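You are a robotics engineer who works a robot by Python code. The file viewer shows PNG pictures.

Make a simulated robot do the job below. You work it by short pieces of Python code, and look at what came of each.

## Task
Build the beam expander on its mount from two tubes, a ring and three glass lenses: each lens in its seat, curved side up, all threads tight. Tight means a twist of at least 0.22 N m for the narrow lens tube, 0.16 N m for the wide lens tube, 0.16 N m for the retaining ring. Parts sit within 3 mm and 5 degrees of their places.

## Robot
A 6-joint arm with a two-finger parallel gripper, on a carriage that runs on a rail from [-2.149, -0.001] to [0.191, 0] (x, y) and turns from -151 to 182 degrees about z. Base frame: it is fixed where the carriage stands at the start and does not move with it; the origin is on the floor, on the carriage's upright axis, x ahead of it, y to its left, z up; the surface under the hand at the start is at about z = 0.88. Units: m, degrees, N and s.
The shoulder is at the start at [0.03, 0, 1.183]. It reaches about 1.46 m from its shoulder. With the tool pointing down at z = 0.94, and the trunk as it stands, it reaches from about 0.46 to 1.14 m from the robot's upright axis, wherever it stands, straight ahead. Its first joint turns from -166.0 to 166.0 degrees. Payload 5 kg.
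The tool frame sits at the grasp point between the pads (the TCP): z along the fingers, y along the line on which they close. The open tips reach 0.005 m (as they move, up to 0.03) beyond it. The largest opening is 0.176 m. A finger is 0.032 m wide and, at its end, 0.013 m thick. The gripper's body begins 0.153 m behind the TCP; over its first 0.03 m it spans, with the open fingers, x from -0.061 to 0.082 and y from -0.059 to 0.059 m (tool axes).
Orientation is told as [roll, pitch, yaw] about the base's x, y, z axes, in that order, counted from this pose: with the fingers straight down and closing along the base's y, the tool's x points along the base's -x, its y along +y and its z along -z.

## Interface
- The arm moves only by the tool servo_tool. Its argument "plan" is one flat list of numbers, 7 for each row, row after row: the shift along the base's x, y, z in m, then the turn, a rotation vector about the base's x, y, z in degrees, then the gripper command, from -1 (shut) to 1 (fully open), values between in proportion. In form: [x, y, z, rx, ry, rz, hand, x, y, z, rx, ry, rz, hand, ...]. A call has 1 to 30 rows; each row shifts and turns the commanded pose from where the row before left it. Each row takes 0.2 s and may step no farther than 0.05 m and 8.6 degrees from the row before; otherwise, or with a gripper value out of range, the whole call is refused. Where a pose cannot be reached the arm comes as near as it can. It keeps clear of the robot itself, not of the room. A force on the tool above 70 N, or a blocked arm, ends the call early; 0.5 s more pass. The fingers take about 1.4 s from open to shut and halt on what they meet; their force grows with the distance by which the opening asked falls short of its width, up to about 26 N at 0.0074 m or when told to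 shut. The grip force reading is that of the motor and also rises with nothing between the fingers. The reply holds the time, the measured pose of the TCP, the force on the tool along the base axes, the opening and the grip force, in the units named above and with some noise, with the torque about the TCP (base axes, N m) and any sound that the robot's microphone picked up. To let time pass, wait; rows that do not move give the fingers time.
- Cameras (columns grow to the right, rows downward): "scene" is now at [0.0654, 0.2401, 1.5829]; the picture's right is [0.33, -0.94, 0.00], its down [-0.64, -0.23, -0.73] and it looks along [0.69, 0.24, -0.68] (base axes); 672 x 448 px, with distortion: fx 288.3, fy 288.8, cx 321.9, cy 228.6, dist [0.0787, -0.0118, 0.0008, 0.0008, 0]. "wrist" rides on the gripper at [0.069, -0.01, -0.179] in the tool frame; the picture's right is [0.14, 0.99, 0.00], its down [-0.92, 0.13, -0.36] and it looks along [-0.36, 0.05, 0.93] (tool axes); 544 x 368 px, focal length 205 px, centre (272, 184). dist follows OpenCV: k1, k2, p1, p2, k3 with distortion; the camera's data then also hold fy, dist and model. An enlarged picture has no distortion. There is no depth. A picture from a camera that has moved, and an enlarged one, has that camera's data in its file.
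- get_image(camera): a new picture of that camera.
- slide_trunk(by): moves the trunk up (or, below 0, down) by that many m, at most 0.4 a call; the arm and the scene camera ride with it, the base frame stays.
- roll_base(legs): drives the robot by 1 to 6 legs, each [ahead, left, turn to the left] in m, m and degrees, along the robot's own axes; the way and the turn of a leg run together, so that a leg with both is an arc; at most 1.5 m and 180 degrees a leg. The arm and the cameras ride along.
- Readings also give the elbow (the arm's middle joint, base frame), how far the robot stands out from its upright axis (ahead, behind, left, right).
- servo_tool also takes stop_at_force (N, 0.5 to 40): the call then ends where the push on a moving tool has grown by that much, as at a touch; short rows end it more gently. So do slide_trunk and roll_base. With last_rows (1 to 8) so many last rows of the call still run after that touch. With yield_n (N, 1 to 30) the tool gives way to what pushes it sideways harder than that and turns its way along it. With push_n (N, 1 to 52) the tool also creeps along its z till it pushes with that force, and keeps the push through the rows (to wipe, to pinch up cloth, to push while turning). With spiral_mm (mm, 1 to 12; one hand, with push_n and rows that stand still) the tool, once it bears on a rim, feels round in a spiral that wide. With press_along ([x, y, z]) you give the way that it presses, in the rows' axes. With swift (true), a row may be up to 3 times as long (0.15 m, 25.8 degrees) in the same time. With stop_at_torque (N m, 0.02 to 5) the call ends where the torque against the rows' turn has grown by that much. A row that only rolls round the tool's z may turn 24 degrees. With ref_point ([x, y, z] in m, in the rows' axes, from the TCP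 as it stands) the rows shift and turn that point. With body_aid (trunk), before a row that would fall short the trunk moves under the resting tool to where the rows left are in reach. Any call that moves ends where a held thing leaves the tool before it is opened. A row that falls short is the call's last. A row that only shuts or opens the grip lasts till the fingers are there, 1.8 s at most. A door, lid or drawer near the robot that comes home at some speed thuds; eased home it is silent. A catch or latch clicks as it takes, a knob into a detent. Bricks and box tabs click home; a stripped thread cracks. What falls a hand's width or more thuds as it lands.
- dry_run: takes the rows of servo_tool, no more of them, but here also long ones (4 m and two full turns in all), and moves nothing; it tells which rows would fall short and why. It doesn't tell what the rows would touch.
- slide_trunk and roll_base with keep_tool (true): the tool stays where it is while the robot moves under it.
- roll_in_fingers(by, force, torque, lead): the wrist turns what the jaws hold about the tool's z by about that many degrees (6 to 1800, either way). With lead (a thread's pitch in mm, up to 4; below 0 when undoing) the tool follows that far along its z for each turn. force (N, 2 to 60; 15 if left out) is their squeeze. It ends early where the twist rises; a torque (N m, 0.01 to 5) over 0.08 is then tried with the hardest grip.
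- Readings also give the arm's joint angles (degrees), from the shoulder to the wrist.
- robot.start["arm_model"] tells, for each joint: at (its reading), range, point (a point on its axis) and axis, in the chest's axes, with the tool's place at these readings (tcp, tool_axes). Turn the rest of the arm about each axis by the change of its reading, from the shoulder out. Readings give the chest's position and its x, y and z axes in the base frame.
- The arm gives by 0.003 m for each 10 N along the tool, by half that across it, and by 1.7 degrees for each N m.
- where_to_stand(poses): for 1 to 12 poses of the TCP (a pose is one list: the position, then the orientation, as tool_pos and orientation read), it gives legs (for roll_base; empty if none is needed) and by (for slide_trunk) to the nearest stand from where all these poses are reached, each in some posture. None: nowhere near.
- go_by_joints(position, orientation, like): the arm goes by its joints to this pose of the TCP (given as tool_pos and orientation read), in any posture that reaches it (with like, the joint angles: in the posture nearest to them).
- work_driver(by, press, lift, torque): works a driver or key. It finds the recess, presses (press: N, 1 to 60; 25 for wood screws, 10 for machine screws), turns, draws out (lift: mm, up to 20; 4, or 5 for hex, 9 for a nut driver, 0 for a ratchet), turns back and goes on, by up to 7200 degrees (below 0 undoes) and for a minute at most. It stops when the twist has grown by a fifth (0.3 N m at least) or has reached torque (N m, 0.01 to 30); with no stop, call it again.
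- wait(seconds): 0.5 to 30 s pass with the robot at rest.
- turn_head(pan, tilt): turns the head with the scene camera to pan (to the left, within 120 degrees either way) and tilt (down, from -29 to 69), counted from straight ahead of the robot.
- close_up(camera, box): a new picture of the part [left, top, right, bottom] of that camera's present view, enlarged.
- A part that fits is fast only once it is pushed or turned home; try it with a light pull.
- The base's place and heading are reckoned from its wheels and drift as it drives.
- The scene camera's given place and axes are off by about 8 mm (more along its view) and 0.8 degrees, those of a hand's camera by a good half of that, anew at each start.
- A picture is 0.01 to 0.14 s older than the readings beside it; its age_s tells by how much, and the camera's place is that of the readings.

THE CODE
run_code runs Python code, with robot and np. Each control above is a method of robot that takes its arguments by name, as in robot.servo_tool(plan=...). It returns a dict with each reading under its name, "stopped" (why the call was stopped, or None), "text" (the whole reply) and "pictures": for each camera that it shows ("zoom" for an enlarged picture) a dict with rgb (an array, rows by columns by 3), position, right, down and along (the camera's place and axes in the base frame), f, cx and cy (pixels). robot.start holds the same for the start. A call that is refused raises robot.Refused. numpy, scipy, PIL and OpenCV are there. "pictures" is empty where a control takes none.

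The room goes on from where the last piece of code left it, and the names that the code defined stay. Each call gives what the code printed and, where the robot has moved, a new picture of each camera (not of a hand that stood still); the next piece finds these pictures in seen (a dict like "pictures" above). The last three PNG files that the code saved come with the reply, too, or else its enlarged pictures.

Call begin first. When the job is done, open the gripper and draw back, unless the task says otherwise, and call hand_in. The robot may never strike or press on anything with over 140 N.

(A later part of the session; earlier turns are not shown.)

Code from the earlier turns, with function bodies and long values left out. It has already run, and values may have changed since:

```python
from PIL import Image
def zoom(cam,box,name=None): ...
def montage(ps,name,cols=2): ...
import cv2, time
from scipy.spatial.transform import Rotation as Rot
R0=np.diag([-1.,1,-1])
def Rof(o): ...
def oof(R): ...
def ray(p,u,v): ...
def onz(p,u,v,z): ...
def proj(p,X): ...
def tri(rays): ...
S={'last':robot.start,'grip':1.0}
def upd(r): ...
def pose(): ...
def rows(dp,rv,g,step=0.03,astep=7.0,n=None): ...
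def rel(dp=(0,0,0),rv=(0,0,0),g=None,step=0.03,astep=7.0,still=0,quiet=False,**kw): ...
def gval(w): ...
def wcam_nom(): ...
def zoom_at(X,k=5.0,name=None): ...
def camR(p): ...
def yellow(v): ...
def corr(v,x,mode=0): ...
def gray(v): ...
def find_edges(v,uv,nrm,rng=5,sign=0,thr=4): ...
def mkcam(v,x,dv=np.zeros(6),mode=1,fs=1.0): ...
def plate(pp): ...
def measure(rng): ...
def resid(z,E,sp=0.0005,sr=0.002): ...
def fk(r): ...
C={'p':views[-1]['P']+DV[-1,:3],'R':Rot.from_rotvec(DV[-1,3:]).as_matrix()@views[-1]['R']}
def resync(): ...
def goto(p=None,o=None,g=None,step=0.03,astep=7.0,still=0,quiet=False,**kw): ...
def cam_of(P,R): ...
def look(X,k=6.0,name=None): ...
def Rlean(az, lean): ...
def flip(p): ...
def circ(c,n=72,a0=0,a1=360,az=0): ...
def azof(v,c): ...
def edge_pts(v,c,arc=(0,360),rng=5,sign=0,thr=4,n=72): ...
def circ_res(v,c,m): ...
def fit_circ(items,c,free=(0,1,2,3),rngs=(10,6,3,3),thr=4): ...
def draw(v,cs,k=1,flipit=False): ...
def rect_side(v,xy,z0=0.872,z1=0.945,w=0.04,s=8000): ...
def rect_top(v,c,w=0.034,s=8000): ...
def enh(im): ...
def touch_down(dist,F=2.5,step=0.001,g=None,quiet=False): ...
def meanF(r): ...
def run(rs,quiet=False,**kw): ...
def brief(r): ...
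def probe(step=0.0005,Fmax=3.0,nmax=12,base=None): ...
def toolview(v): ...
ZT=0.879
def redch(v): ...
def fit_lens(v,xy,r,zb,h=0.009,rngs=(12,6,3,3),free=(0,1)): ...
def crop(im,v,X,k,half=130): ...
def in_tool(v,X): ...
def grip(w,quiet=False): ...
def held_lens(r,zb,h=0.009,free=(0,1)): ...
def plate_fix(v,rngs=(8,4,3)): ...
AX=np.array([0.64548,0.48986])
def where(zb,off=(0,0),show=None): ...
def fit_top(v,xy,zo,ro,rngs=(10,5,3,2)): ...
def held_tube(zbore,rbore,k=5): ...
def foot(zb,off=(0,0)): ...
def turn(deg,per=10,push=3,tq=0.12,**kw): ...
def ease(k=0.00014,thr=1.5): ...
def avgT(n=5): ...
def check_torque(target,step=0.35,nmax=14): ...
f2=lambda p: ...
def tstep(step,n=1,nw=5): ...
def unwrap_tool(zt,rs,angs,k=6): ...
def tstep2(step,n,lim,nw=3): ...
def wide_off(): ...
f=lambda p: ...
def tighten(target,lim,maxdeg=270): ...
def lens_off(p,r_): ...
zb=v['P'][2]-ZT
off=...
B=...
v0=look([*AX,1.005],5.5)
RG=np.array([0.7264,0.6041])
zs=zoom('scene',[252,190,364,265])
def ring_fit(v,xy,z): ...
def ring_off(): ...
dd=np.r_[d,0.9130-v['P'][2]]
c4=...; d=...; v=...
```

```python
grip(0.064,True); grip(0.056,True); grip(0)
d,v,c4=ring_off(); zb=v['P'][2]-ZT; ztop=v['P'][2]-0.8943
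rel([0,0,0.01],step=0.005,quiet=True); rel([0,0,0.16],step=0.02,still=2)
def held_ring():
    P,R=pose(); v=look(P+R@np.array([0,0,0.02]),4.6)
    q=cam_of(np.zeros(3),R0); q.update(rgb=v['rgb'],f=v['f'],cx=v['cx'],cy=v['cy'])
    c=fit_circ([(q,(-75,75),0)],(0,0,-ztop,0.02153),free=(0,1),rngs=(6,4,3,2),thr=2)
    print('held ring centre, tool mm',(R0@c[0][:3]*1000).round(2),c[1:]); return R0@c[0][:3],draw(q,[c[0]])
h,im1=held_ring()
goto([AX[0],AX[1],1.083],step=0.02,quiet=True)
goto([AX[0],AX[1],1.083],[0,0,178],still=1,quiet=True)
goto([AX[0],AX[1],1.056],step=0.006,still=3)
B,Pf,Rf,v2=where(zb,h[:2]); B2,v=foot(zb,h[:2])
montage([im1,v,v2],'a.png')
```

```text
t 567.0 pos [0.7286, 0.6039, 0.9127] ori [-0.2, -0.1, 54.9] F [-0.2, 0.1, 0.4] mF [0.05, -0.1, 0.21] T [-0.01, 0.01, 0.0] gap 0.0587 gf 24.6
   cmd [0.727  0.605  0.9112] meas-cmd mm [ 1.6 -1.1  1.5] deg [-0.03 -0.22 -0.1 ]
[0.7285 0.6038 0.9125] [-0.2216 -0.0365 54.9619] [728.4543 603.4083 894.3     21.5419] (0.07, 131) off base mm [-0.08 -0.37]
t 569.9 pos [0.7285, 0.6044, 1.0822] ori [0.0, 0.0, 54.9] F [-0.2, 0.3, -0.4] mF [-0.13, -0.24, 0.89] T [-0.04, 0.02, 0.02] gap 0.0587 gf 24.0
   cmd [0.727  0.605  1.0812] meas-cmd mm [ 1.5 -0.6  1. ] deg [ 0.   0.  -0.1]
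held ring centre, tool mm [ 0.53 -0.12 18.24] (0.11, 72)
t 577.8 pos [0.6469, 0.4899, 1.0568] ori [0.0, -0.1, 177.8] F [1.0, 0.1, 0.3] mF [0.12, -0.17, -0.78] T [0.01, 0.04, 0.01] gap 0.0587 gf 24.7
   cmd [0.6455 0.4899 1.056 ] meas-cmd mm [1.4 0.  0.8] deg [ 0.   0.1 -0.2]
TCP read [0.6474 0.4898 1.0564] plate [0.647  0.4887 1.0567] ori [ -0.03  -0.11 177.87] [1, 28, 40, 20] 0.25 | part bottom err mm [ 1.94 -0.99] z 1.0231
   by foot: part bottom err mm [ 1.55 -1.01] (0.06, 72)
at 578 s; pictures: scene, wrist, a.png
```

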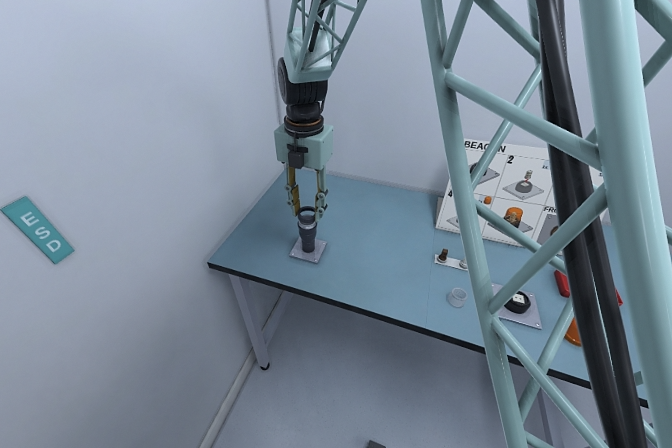

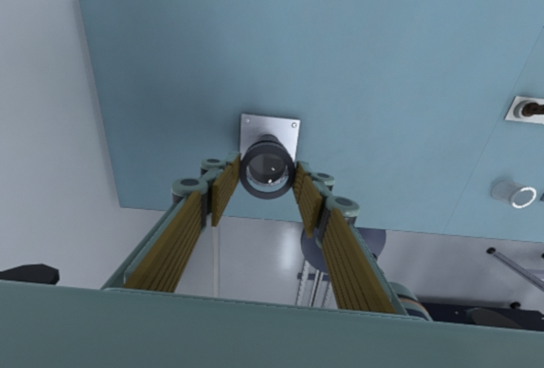

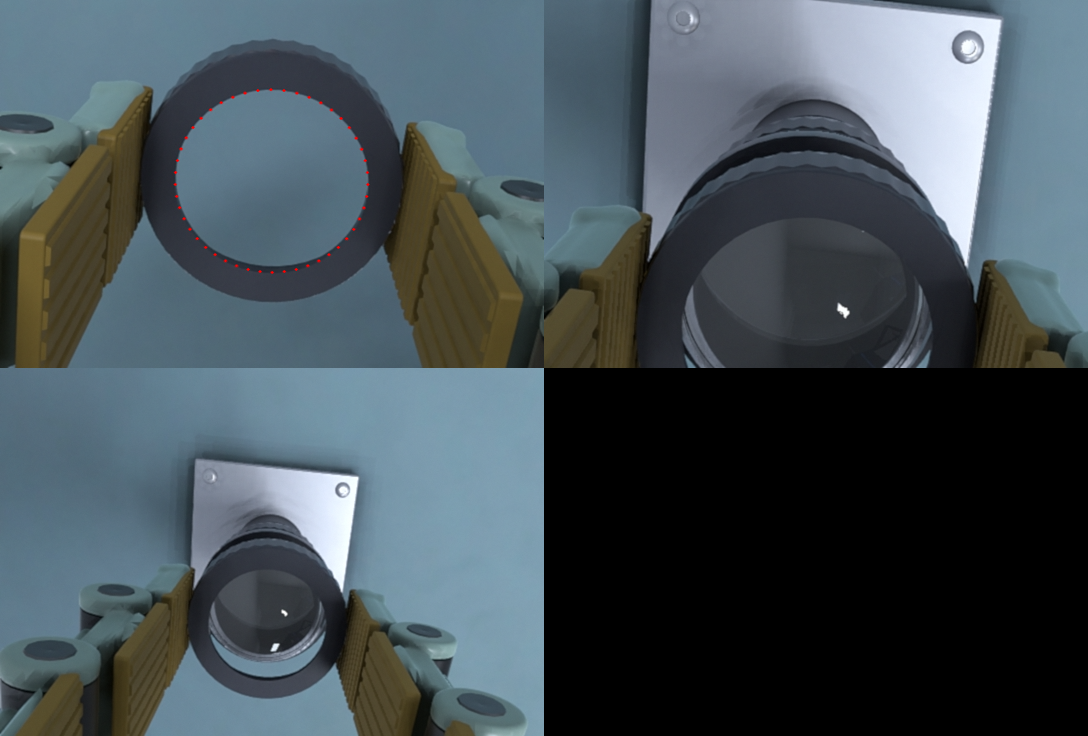

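```python
e=(B[:2]+B2[:2])/2-AX
rel([-e[0],-e[1],1.0115-B[2]],step=0.003,still=3)
for i in range(4):
    B,Pf,Rf,v2=where(zb,h[:2]); B2,v=foot(zb,h[:2]); e=(B[:2]+B2[:2])/2-AX
    if np.linalg.norm(e)<0.00045: break
    rel([-e[0]*0.7,-e[1]*0.7,0],still=3,quiet=True)
if np.linalg.norm(e)<0.0005:
    r=touch_down(0.012,3,0.0008)
    r=upd(robot.wait(seconds=0.6)); brief(r)
    B,Pf,Rf,v2=where(zb,h[:2]); h2,im1=held_ring()
za=zoom('scene',[252,180,364,255])
f=lambda p: cv2.resize((255*(p['rgb'][130:380,230:440]/255.)**0.65).astype(np.uint8),None,fx=3,fy=3,interpolation=cv2.INTER_CUBIC)
montage([f(za),im1],'a.png')
```

```text
t 579.3 pos [0.6449, 0.4898, 1.0445] ori [-0.1, -0.1, 177.8] F [-0.4, -0.4, -1.0] mF [0.21, 0.13, -0.5] T [-0.01, 0.01, -0.01] gap 0.0587 gf 24.2
   cmd [0.6437 0.4909 1.0444] meas-cmd mm [ 1.2 -1.1  0.1] deg [ 0.1  0.1 -0.2]
TCP read [0.6453 0.4905 1.0453] plate [0.6456 0.4893 1.0457] ori [ -0.1   -0.05 177.87] [1, 27, 40, 29] 0.23 | part bottom err mm [ 0.61 -0.38] z 1.0121
   by foot: part bottom err mm [ 0.17 -0.32] (0.06, 72)
TCP read [0.6453 0.4904 1.0453] plate [0.6456 0.4895 1.0456] ori [ -0.04  -0.05 177.86] [1, 27, 40, 30] 0.24 | part bottom err mm [ 0.6  -0.22] z 1.0121
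   by foot: part bottom err mm [ 0.16 -0.21] (0.07, 72)
t 583.2 pos [0.6445, 0.4907, 1.036] ori [-0.1, -0.1, 177.8] F [0.3, -1.4, 1.0] mF None T [0.0, 0.03, -0.03] gap 0.0587 gf 24.0
   | stopped in row 12: the force on the tool changed by as much as was asked; the commanded pose now lies on the row's line, as far along as the tool got
   cmd [0.6435 0.4911 1.036 ] meas-cmd mm [ 1.  -0.4  0. ] deg [ 0.1  0.1 -0.2]
t 583.8 pos [0.6446, 0.4907, 1.036] ori [0.0, -0.1, 177.8] F [-0.1, -0.1, 0.1] mF [0.15, -0.37, 0.01] T [0.0, 0.02, -0.01] gap 0.0587 gf 24.5
TCP read [0.645  0.4908 1.0364] plate [0.6451 0.4897 1.037 ] ori [  0.    -0.11 177.91] [0, 27, 40, 23] 0.28 | part bottom err mm [ 0.07 -0.02] z 1.0035
held ring centre, tool mm [ 0.65 -0.12 18.24] (0.09, 67)
at 584 s; pictures: scene, wrist, a.png
```

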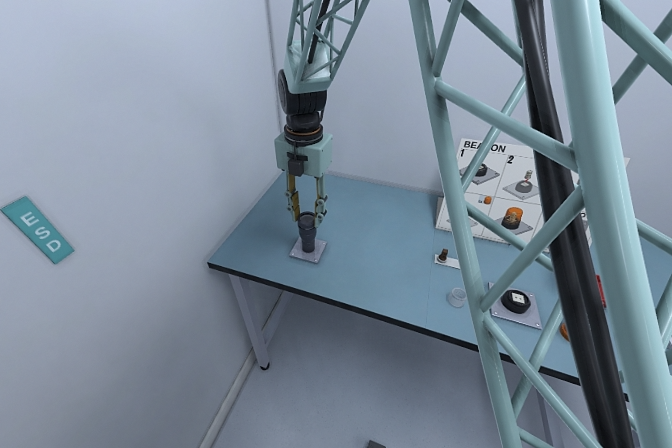

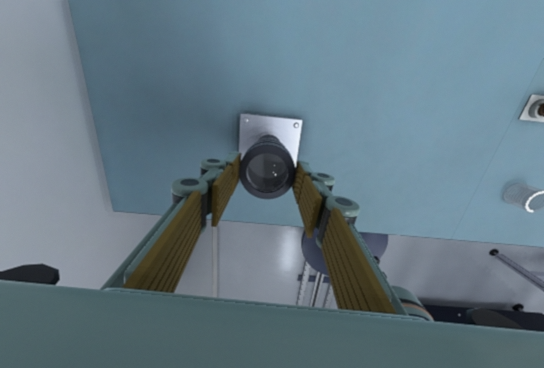

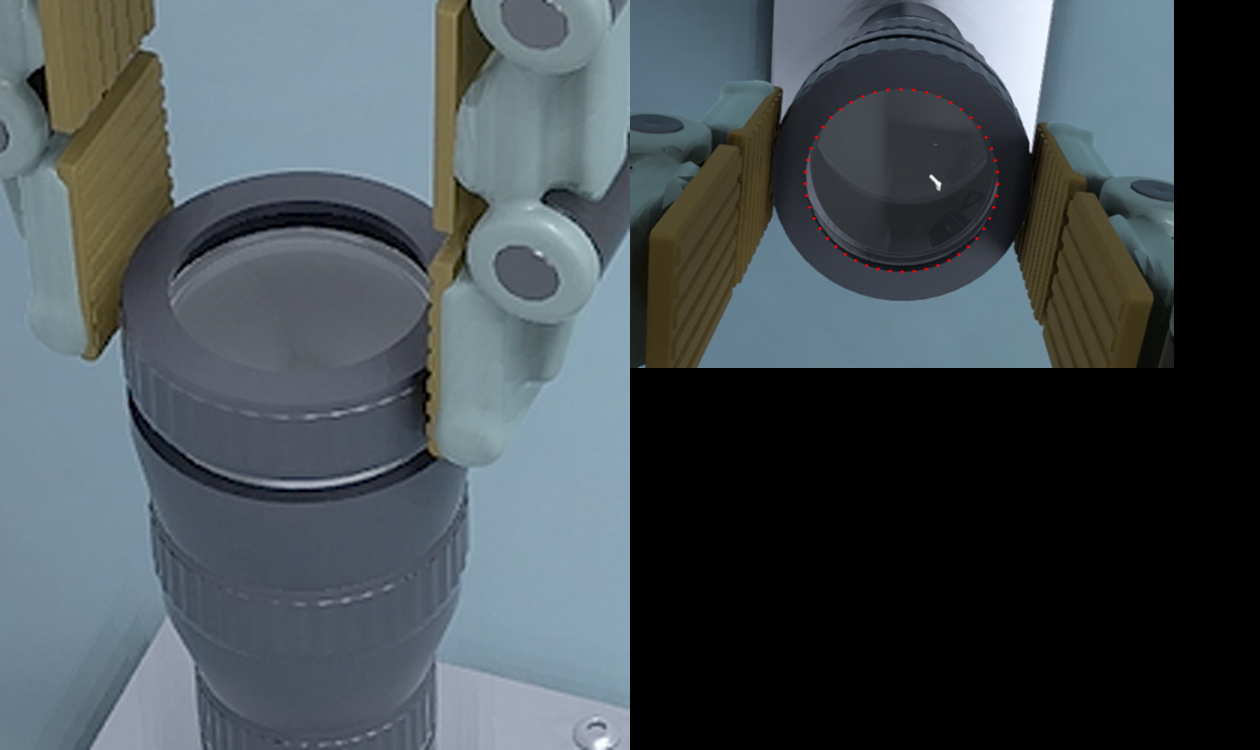

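```python
for i in range(5):
    r=turn(60,quiet=True)
    if r['stopped']: break
    ease()
zb2=zoom('scene',[252,180,364,255])
montage([f(za),f(zb2)],'a.png')
```

```text
t 585.5 pos [0.644, 0.4905, 1.0358] ori [-0.2, -0.1, 117.7] F [2.6, 0.8, 2.2] mF None T [0.0, 0.0, 0.02] gap 0.0587 gf 24.5
   cmd [0.644  0.4905 1.0358] meas-cmd mm [0. 0. 0.] deg [0. 0. 0.]
  eased [3.05 0.98 2.45] -> [-0.25  2.8   2.86] [0.6441, 0.4905, 1.0358] [-0.2, -0.2, 117.7] [0.01, 0.03, 0.06]
t 589.0 pos [0.6469, 0.4909, 1.036] ori [0.0, -0.6, 57.7] F [1.9, 2.6, 1.9] mF None T [0.16, -0.04, 0.01] gap 0.0587 gf 25.2
   cmd [0.6469 0.4909 1.036 ] meas-cmd mm [0. 0. 0.] deg [0. 0. 0.]
  eased [2.39 1.57 2.29] -> [2.84 1.55 2.64] [0.6469, 0.4909, 1.036] [0.1, -0.6, 57.7] [0.13, 0.01, -0.01]
t 592.6 pos [0.6461, 0.4911, 1.0358] ori [-0.1, -0.6, -2.2] F [5.0, -1.6, 2.9] mF None T [0.03, -0.14, 0.05] gap 0.0587 gf 24.6
   cmd [0.6461 0.4911 1.0358] meas-cmd mm [0. 0. 0.] deg [0. 0. 0.]
  eased [ 4.52 -2.06  2.93] -> [3.57 0.33 2.37] [0.6462, 0.491, 1.0359] [0.1, -0.3, -2.3] [0.18, -0.09, 0.02]
t 596.2 pos [0.6457, 0.4903, 1.0342] ori [0.2, -0.3, -62.0] F [1.6, -3.2, 2.9] mF None T [0.01, -0.05, 0.03] gap 0.0587 gf 24.2
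   cmd [0.6457 0.4903 1.0342] meas-cmd mm [0. 0. 0.] deg [0. 0. 0.]
  eased [ 1.53 -2.96  2.78] -> [ 1.36 -2.85  2.87] [0.6456, 0.4903, 1.0342] [0.2, -0.3, -62.2] [-0.01, -0.06, 0.02]
t 599.7 pos [0.6442, 0.4907, 1.0359] ori [0.1, -0.3, -122.1] F [-1.5, -1.8, 3.8] mF None T [-0.04, 0.07, 0.01] gap 0.0587 gf 24.2
   cmd [0.6442 0.4907 1.0359] meas-cmd mm [0. 0. 0.] deg [0. 0. 0.]
  eased [-1.49 -0.22  1.54] -> [-0.96  0.16  0.14] [0.6442, 0.4906, 1.036] [0.1, -0.2, -122.1] [0.01, -0.05, -0.07]
at 602 s; pictures: scene, wrist, a.png
```

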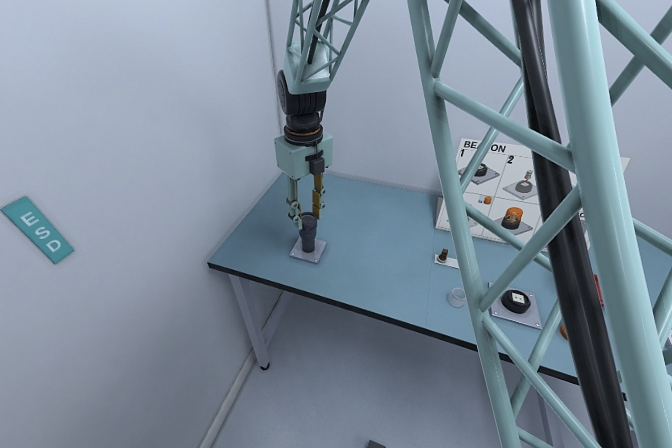

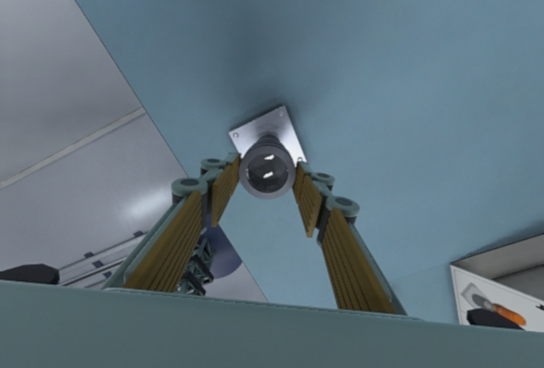

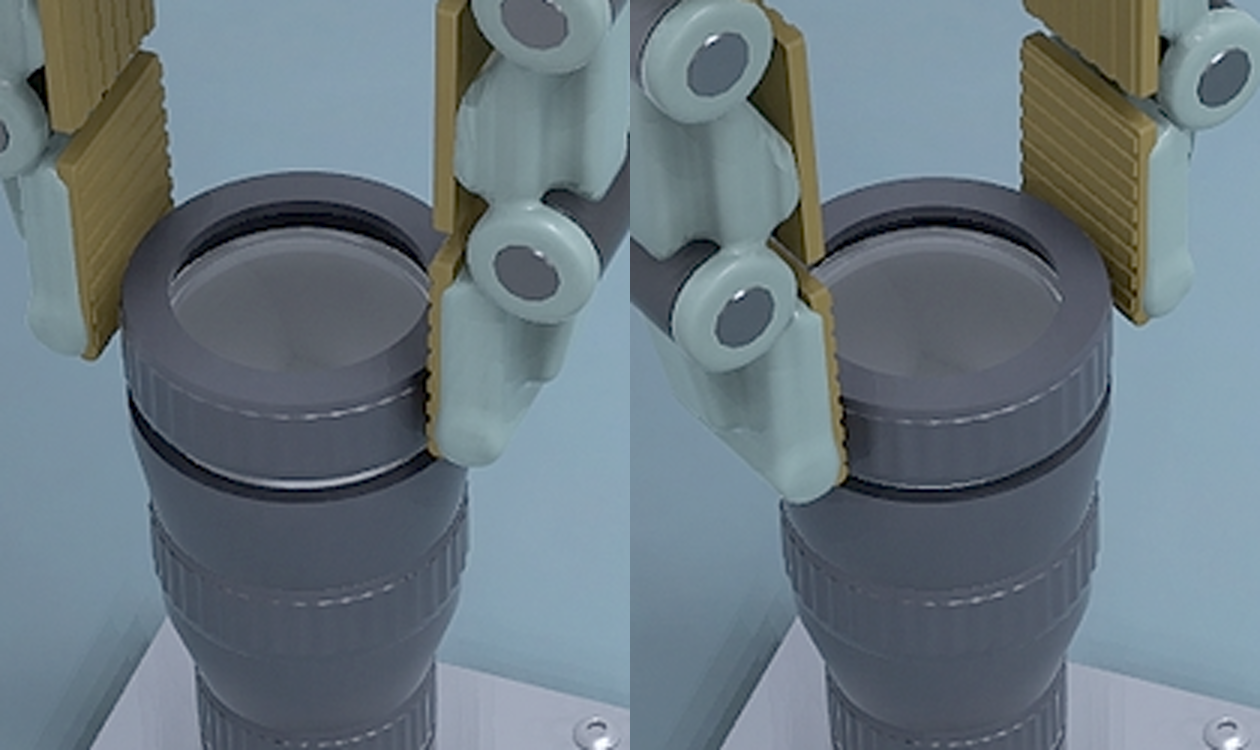

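```python
grip(0.069,True)
rel([0,0,0],[0,0,200],astep=8,still=2)
B,Pf,Rf,v2=where(0.025)
e=B[:2]-AX
if np.linalg.norm(e)>0.0004:
    rel([-e[0]*.8,-e[1]*.8,0],still=3,quiet=True); B,Pf,Rf,v2=where(0.025)
r=upd(robot.roll_in_fingers(by=600,force=18,torque=0.10,lead=1.5)); brief(r); resync(); print(r['joint angles'])
zc=zoom('scene',[252,180,364,255])
montage([f(zb2),f(zc)],'a.png')
```

```text
t 608.6 pos [0.6444, 0.491, 1.0355] ori [0.0, 0.1, 77.9] F [0.1, 0.3, 0.9] mF [-0.39, 0.34, -0.44] T [0.01, 0.01, -0.03] gap 0.0688 gf 0.0
   cmd [0.644  0.4907 1.0359] meas-cmd mm [ 0.4  0.3 -0.4] deg [-0.41 -0.01 -0.  ]
TCP read [0.6451 0.4904 1.0352] plate [0.645  0.4895 1.036 ] ori [-0.01  0.05 78.01] [38, 9, 28, 40] 0.18 | part bottom err mm [-0.44 -0.36] z 1.0110
TCP read [0.6455 0.4894 1.0347] plate [0.6461 0.4898 1.0358] ori [ 0.02  0.08 77.83] [36, 6, 28, 40] 0.18 | part bottom err mm [ 0.6  -0.04] z 1.0108
t 645.6 pos [0.6462, 0.4903, 1.0332] ori [0.1, -0.2, 17.9] F [-1.1, -0.4, 0.5] mF [-0.03, -0.01, -0.07] T [-0.02, 0.02, 0.02] gap 0.0726 gf 0.0
   | fingers rolled: 600.0
   | strokes: 5
[-38.6, 37.1, 0.0, 99.0, -0.1, 43.7, 20.8]
at 646 s; pictures: scene, wrist, a.png
```

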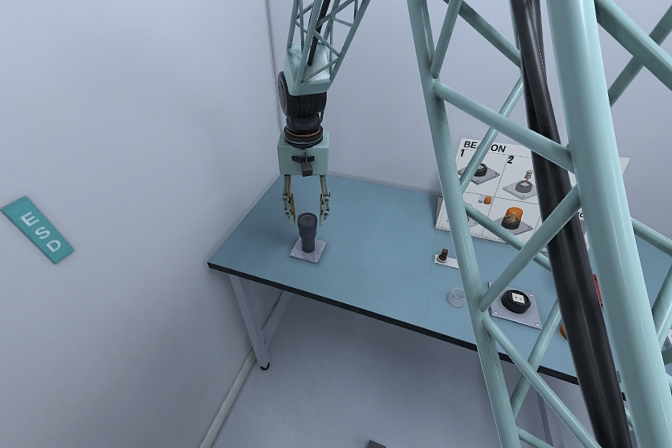

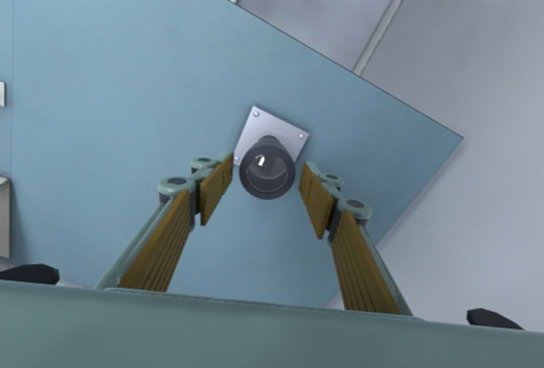

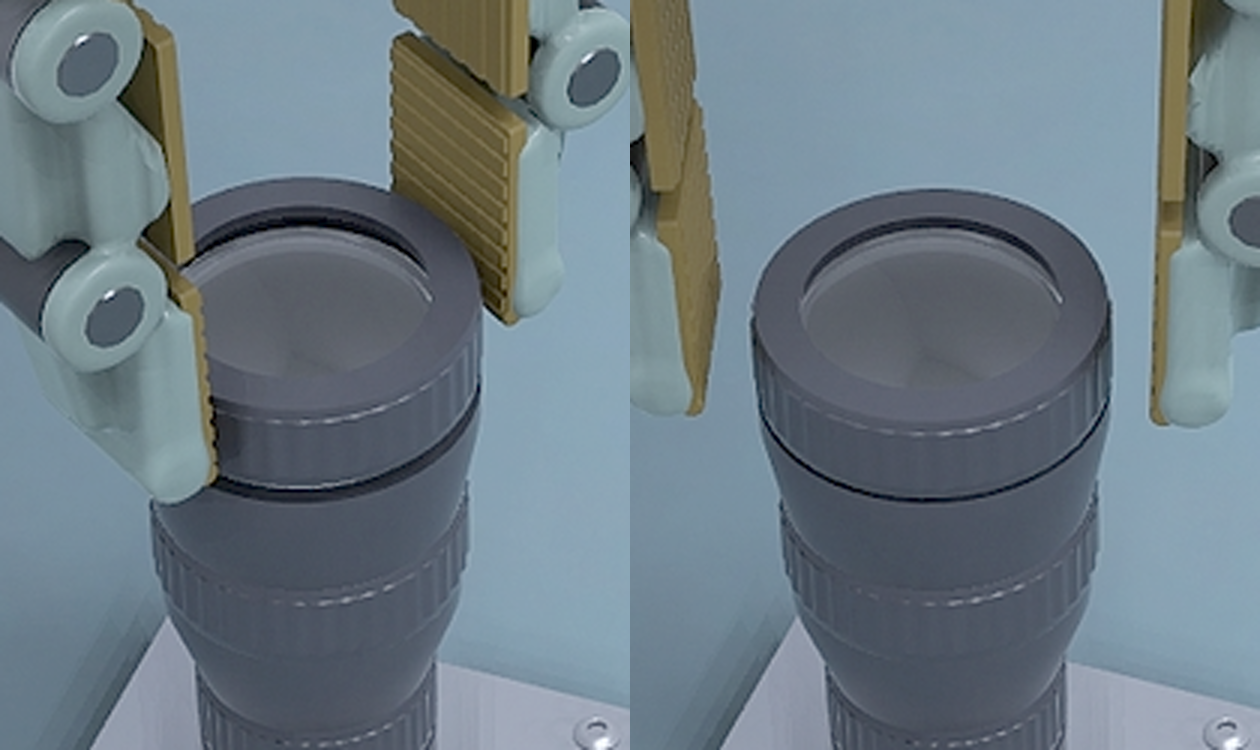

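```python
rel([0,0,0.0005],[0,0,160],astep=8,still=2,quiet=True)
grip(0,True); ease()
def tighten(target,lim,maxdeg=300):
    hist=[];tot=0
    while tot<maxdeg:
        mx=max([t for _,t in hist[-3:]],default=1)
        st_=14 if mx<0.08 else 7
        r=upd(robot.servo_tool(plan=[0,0,0,0,0,-st_/4,S['grip']]*4,stop_at_torque=lim)); resync(); tot+=st_
        t=r['ft_torque'][2]; hist.append((tot,t)); ex=[l for l in r['text'].split('\n') if any(w in l for w in('sound','hear','crack','click','stop'))]
        print(tot,'t',r['time_s'],'yaw',r['orientation'][2],'Tz',t,'F',r['force'],ex)
        if r['stopped'] or ex: break
        env=max([tt+0.005*(tot-a) for a,tt in hist if tt>=0.13],default=0)
        if t>=target or env>=target+0.06: print('env',env); break
        if np.linalg.norm(r['force'][:2])>4: ease()
        if r['force'][2]<-3.5: rel([0,0,-0.0006],quiet=True)
    return hist
hr=tighten(0.26,0.36)
```

```text
F [ 0.28 -0.23  0.07] [-0.01, 0.02, 0.01]
7 t 653.7 yaw 170.7 Tz 0.03 F [0.5, -0.4, 0.4] []
21 t 654.7 yaw 157.0 Tz 0.01 F [0.0, 0.5, -1.1] []
35 t 655.8 yaw 143.1 Tz 0.01 F [0.4, 0.0, -0.3] []
49 t 657.0 yaw 128.9 Tz 0.02 F [-0.2, -0.2, -0.3] []
63 t 658.1 yaw 115.0 Tz 0.03 F [0.1, -0.4, -0.5] []
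77 t 659.2 yaw 100.9 Tz 0.01 F [-0.3, -0.2, -0.6] []
91 t 660.3 yaw 87.0 Tz 0.02 F [-0.3, -1.1, -0.3] []
105 t 661.4 yaw 72.9 Tz 0.05 F [0.5, -0.9, 1.0] []
119 t 662.6 yaw 58.9 Tz 0.04 F [0.2, 0.4, 0.0] []
133 t 663.6 yaw 44.9 Tz 0.03 F [0.3, 0.3, -0.2] []
147 t 664.8 yaw 30.8 Tz 0.04 F [1.0, -0.6, 0.0] []
161 t 666.0 yaw 16.8 Tz 0.14 F [-0.8, 0.0, -0.4] []
168 t 667.1 yaw 10.1 Tz 0.19 F [0.1, -0.5, -0.5] []
175 t 668.2 yaw 3.3 Tz 0.26 F [0.6, -0.2, -0.1] []
env 0.26
at 668 s; pictures: scene, wrist
```

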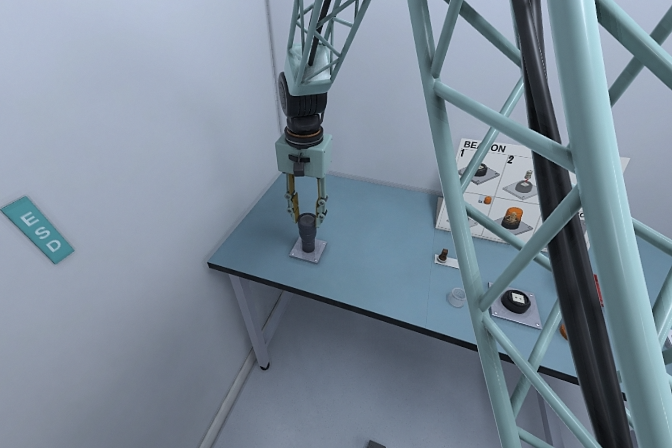

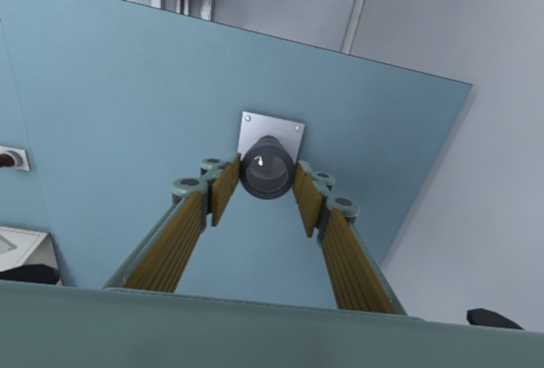

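```python
r=upd(robot.servo_tool(plan=[0,0,0,0,0,-1.25,S['grip']]*3,stop_at_torque=0.36)); resync(); brief(r)
r=grip(0.076)
rel([0,0,0.04],step=0.01,quiet=True); resync()
goto([AX[0]+0.069,AX[1]+0.005,1.09],[0,0,0],g=gval(0.12),still=3,quiet=True); va=look([*AX,1.01],4.5)
goto([0.74,0.42,1.12],still=2,quiet=True)
zs=zoom('scene',[252,195,364,270])
montage([cv2.resize(va['rgb'],None,fx=1.2,fy=1.2,interpolation=cv2.INTER_CUBIC),zs],'a.png')
Rt=Rlean(90,50); rv=Rot.from_matrix(Rt@C['R'].T).as_rotvec(degrees=True)
print(robot.dry_run(plan=[float(a) for row in rows(np.array([0.70,0.36,1.04])-C['p'],rv,1,astep=5) for a in row])['text'])
```

```text
t 669.4 pos [0.6465, 0.4907, 1.034] ori [0.2, -0.2, -0.4] F [-0.1, -0.1, -0.5] mF None T [0.01, 0.01, 0.16] gap 0.0587 gf 25.5
t 671.5 pos [0.6465, 0.4907, 1.0346] ori [0.2, -0.2, -0.9] F [0.9, 0.0, 0.2] mF [0.15, -0.04, -0.2] T [0.01, 0.01, -0.02] gap 0.0761 gf 0.0
   cmd [0.6465 0.4907 1.034 ] meas-cmd mm [0.  0.  0.6] deg [-0.   0.  -0.5]
every row is in reach
at 675 s; pictures: scene, wrist, a.png
```

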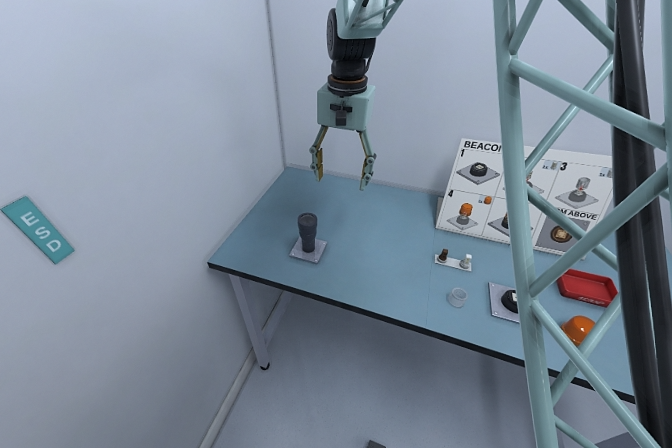

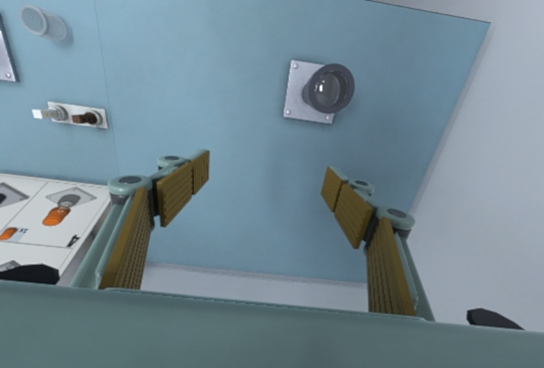

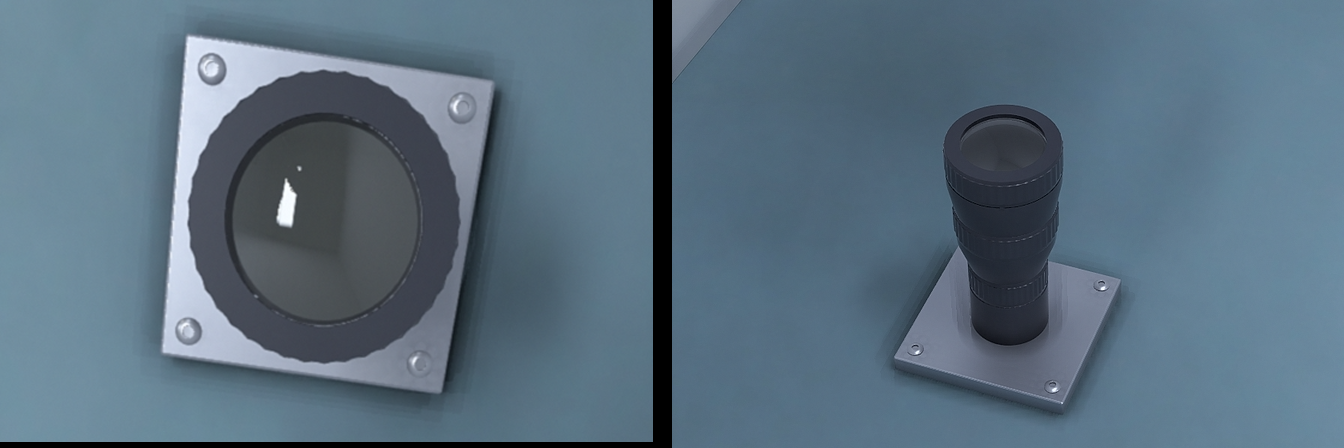

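```python
goto([0.6455,0.4905,1.12],[0,0,20],g=gval(0.076),quiet=True)
goto([0.6455,0.4905,1.06],step=0.015,still=2,quiet=True)
B,Pf,Rf,v2=where(0.025); e=B[:2]-AX
rel([-e[0],-e[1],1.0345-Pf[2]],step=0.006,still=3,quiet=True)
B,Pf,Rf,v2=where(0.025); e=B[:2]-AX
if np.linalg.norm(e)>0.0006:
    rel([-e[0]*.8,-e[1]*.8,0],still=3,quiet=True); B,Pf,Rf,v2=where(0.025)
grip(0.063,True); grip(0); ease()
y0=S['last']['orientation'][2]
r=upd(robot.servo_tool(plan=[0,0,0,0,0,-0.8,S['grip']]*8,stop_at_torque=0.24)); resync(); brief(r); print('turned',y0-r['orientation'][2])
```

```text
TCP read [0.6457 0.4894 1.0589] plate [0.6452 0.4894 1.059 ] ori [-0.27 -0.04 19.88] [40, 21, 17, 39] 0.12 | part bottom err mm [-0.24 -0.56] z 1.0340
TCP read [0.646  0.491  1.0354] plate [0.6456 0.4906 1.0352] ori [-0.26 -0.03 19.88] [40, 21, 9, 35] 0.17 | part bottom err mm [0.19 0.61] z 1.0102
TCP read [0.6463 0.4905 1.0345] plate [0.6458 0.4897 1.0352] ori [-0.29 -0.08 19.89] [40, 21, 10, 35] 0.16 | part bottom err mm [ 0.43 -0.28] z 1.0102
t 683.6 pos [0.6458, 0.4914, 1.0339] ori [-0.1, -0.1, 19.8] F [-1.1, 0.9, 0.7] mF [-0.62, 0.48, 0.18] T [0.0, 0.02, -0.01] gap 0.059 gf 24.8
   cmd [0.6456 0.4906 1.0355] meas-cmd mm [ 0.2  0.8 -1.6] deg [-0.06 -0.13 -0.2 ]
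  F [-0.59  0.52  0.11] [-0.02, 0.03, -0.03]
t 686.6 pos [0.6458, 0.4914, 1.0339] ori [0.0, -0.1, 15.2] F [0.7, 0.4, 0.8] mF None T [-0.03, 0.01, -0.12] gap 0.0578 gf 23.8
   | stopped in row 8: the torque grew by the amount asked; the commanded pose is now the measured one
turned 4.600000000000001
at 687 s; pictures: scene, wrist, 788_zoom.png, 790_zoom.png, 792_zoom.png
```

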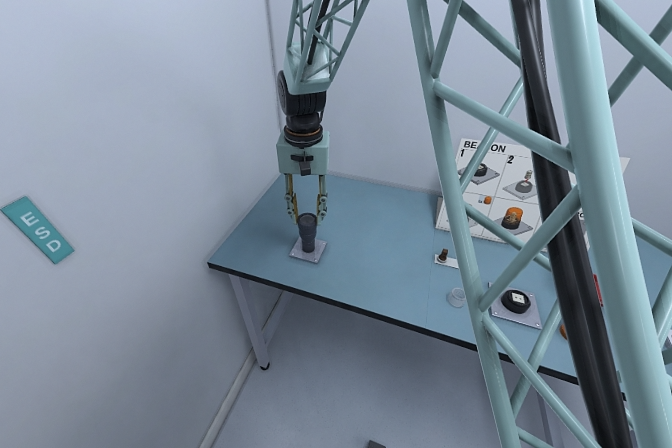

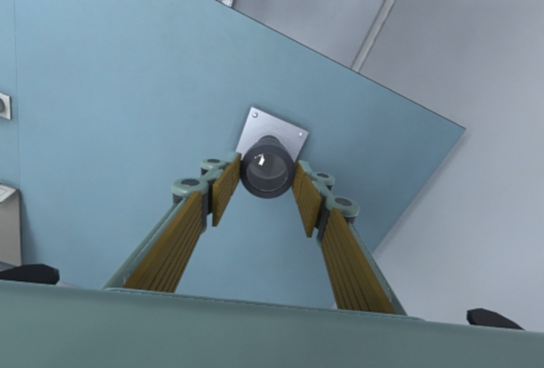

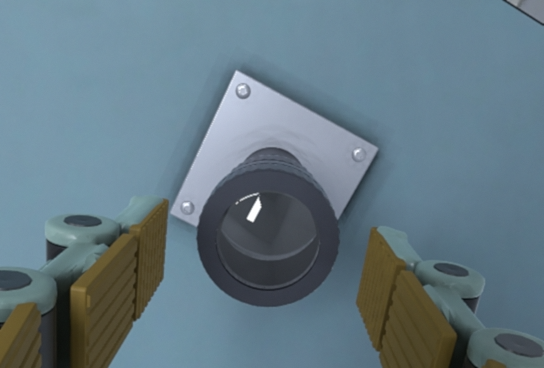

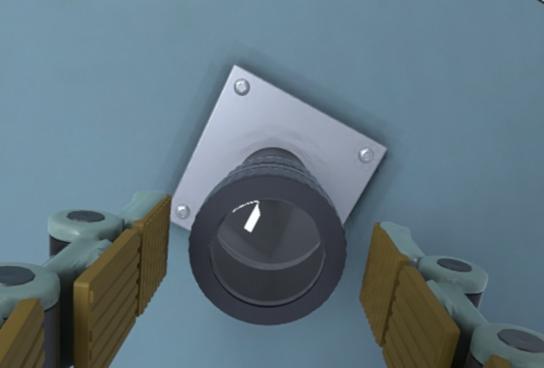

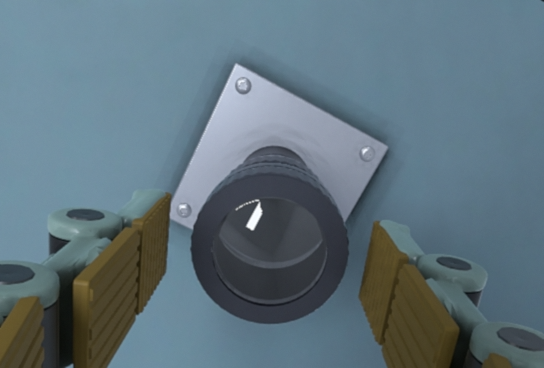

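```python
r=grip(0.078)
rel([0,0,0.05],step=0.01,quiet=True); resync()
goto([0.66,0.47,1.12],quiet=True)
goto([0.73,0.35,1.10],[0,0,70],g=1.0,quiet=True)
goto([0.70,0.36,1.04],Rlean(90,50),astep=5,still=3)
v=look([*AX,0.955],3.0)
Image.fromarray(rect_side(v,AX,0.875,1.035,0.05,6000)).save('a.png')
```

```text
t 688.0 pos [0.6458, 0.4914, 1.0339] ori [-0.1, -0.1, 15.5] F [0.4, 0.5, -0.1] mF [-0.21, 0.22, 0.0] T [-0.01, 0.02, 0.02] gap 0.0775 gf 0.1
   cmd [0.6458 0.4914 1.0339] meas-cmd mm [0. 0. 0.] deg [-0.1  -0.03  0.3 ]
t 695.2 pos [0.7026, 0.3597, 1.0382] ori [0.2, -49.6, 89.7] F [-0.3, -1.0, 0.1] mF [0.02, 0.32, 0.23] T [0.02, 0.02, -0.03] gap 0.176 gf 0.0
   cmd [0.7  0.36 1.04] meas-cmd mm [ 2.6 -0.3 -1.8] deg [-0.4   0.13 -0.15]
at 695 s; pictures: scene, wrist, a.png
```

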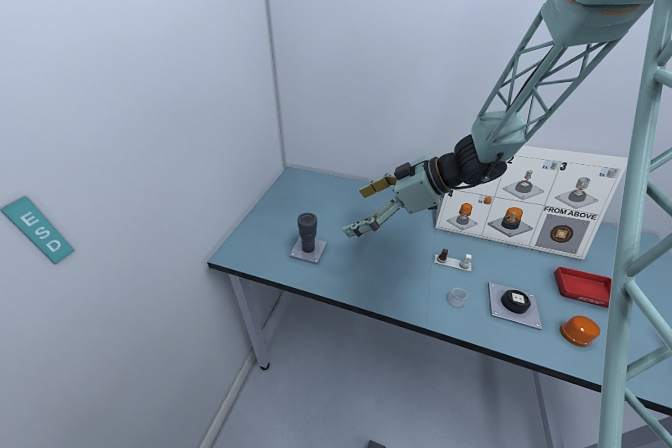

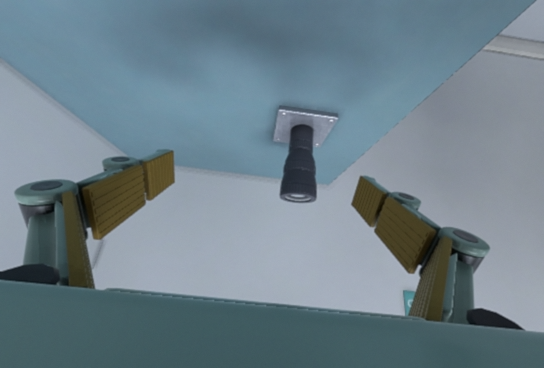

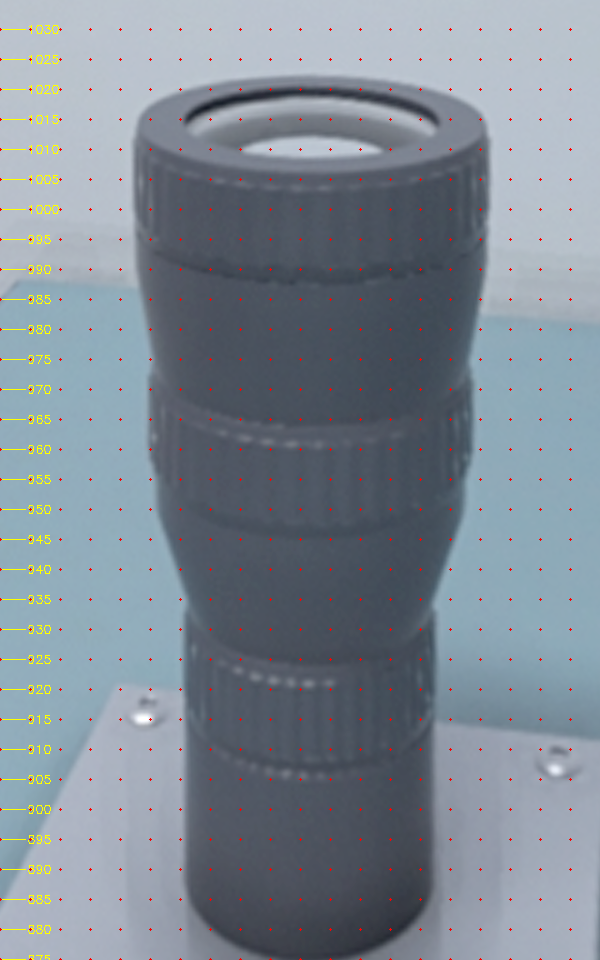

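```python
goto([0.68,0.33,1.14],[0,0,70],astep=5,quiet=True)
goto([0.58,0.34,1.18],[0,0,0],g=1.0,still=2)
zs=zoom('scene',[230,170,410,290],'a.png')
```

```text
t 700.6 pos [0.5826, 0.3419, 1.1794] ori [-0.1, 0.3, -0.1] F [0.0, 0.3, -0.8] mF [-0.39, 0.04, -0.01] T [0.0, -0.05, -0.01] gap 0.176 gf 0.1
   cmd [0.58 0.34 1.18] meas-cmd mm [ 2.6  1.9 -0.6] deg [-0.1  0.3 -0.1]
at 701 s; pictures: scene, wrist, a.png
```

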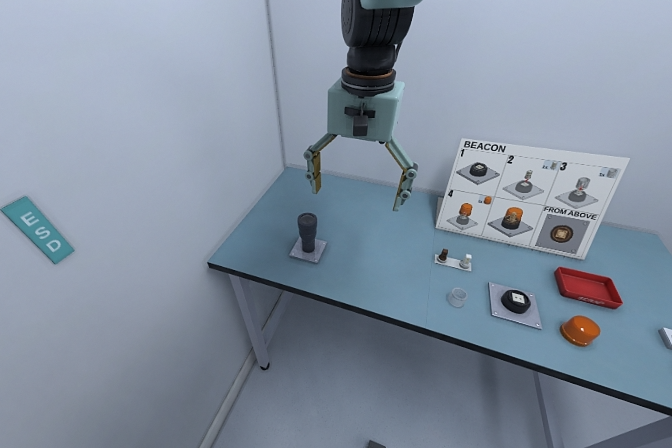

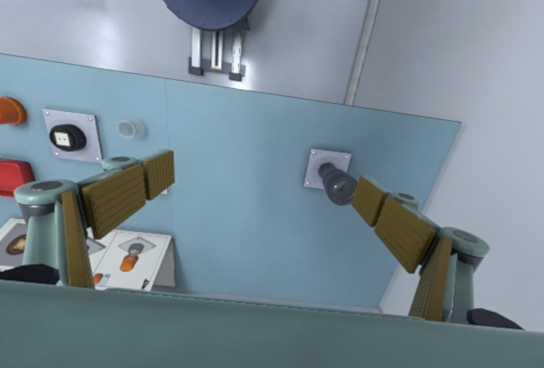

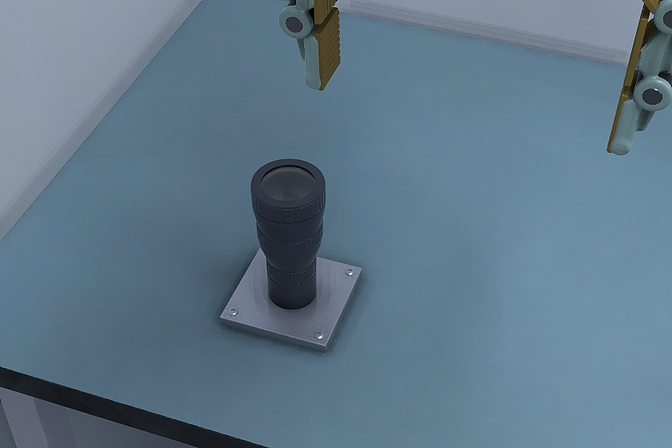

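Request:
hand_in()

```text
Handed in.
```

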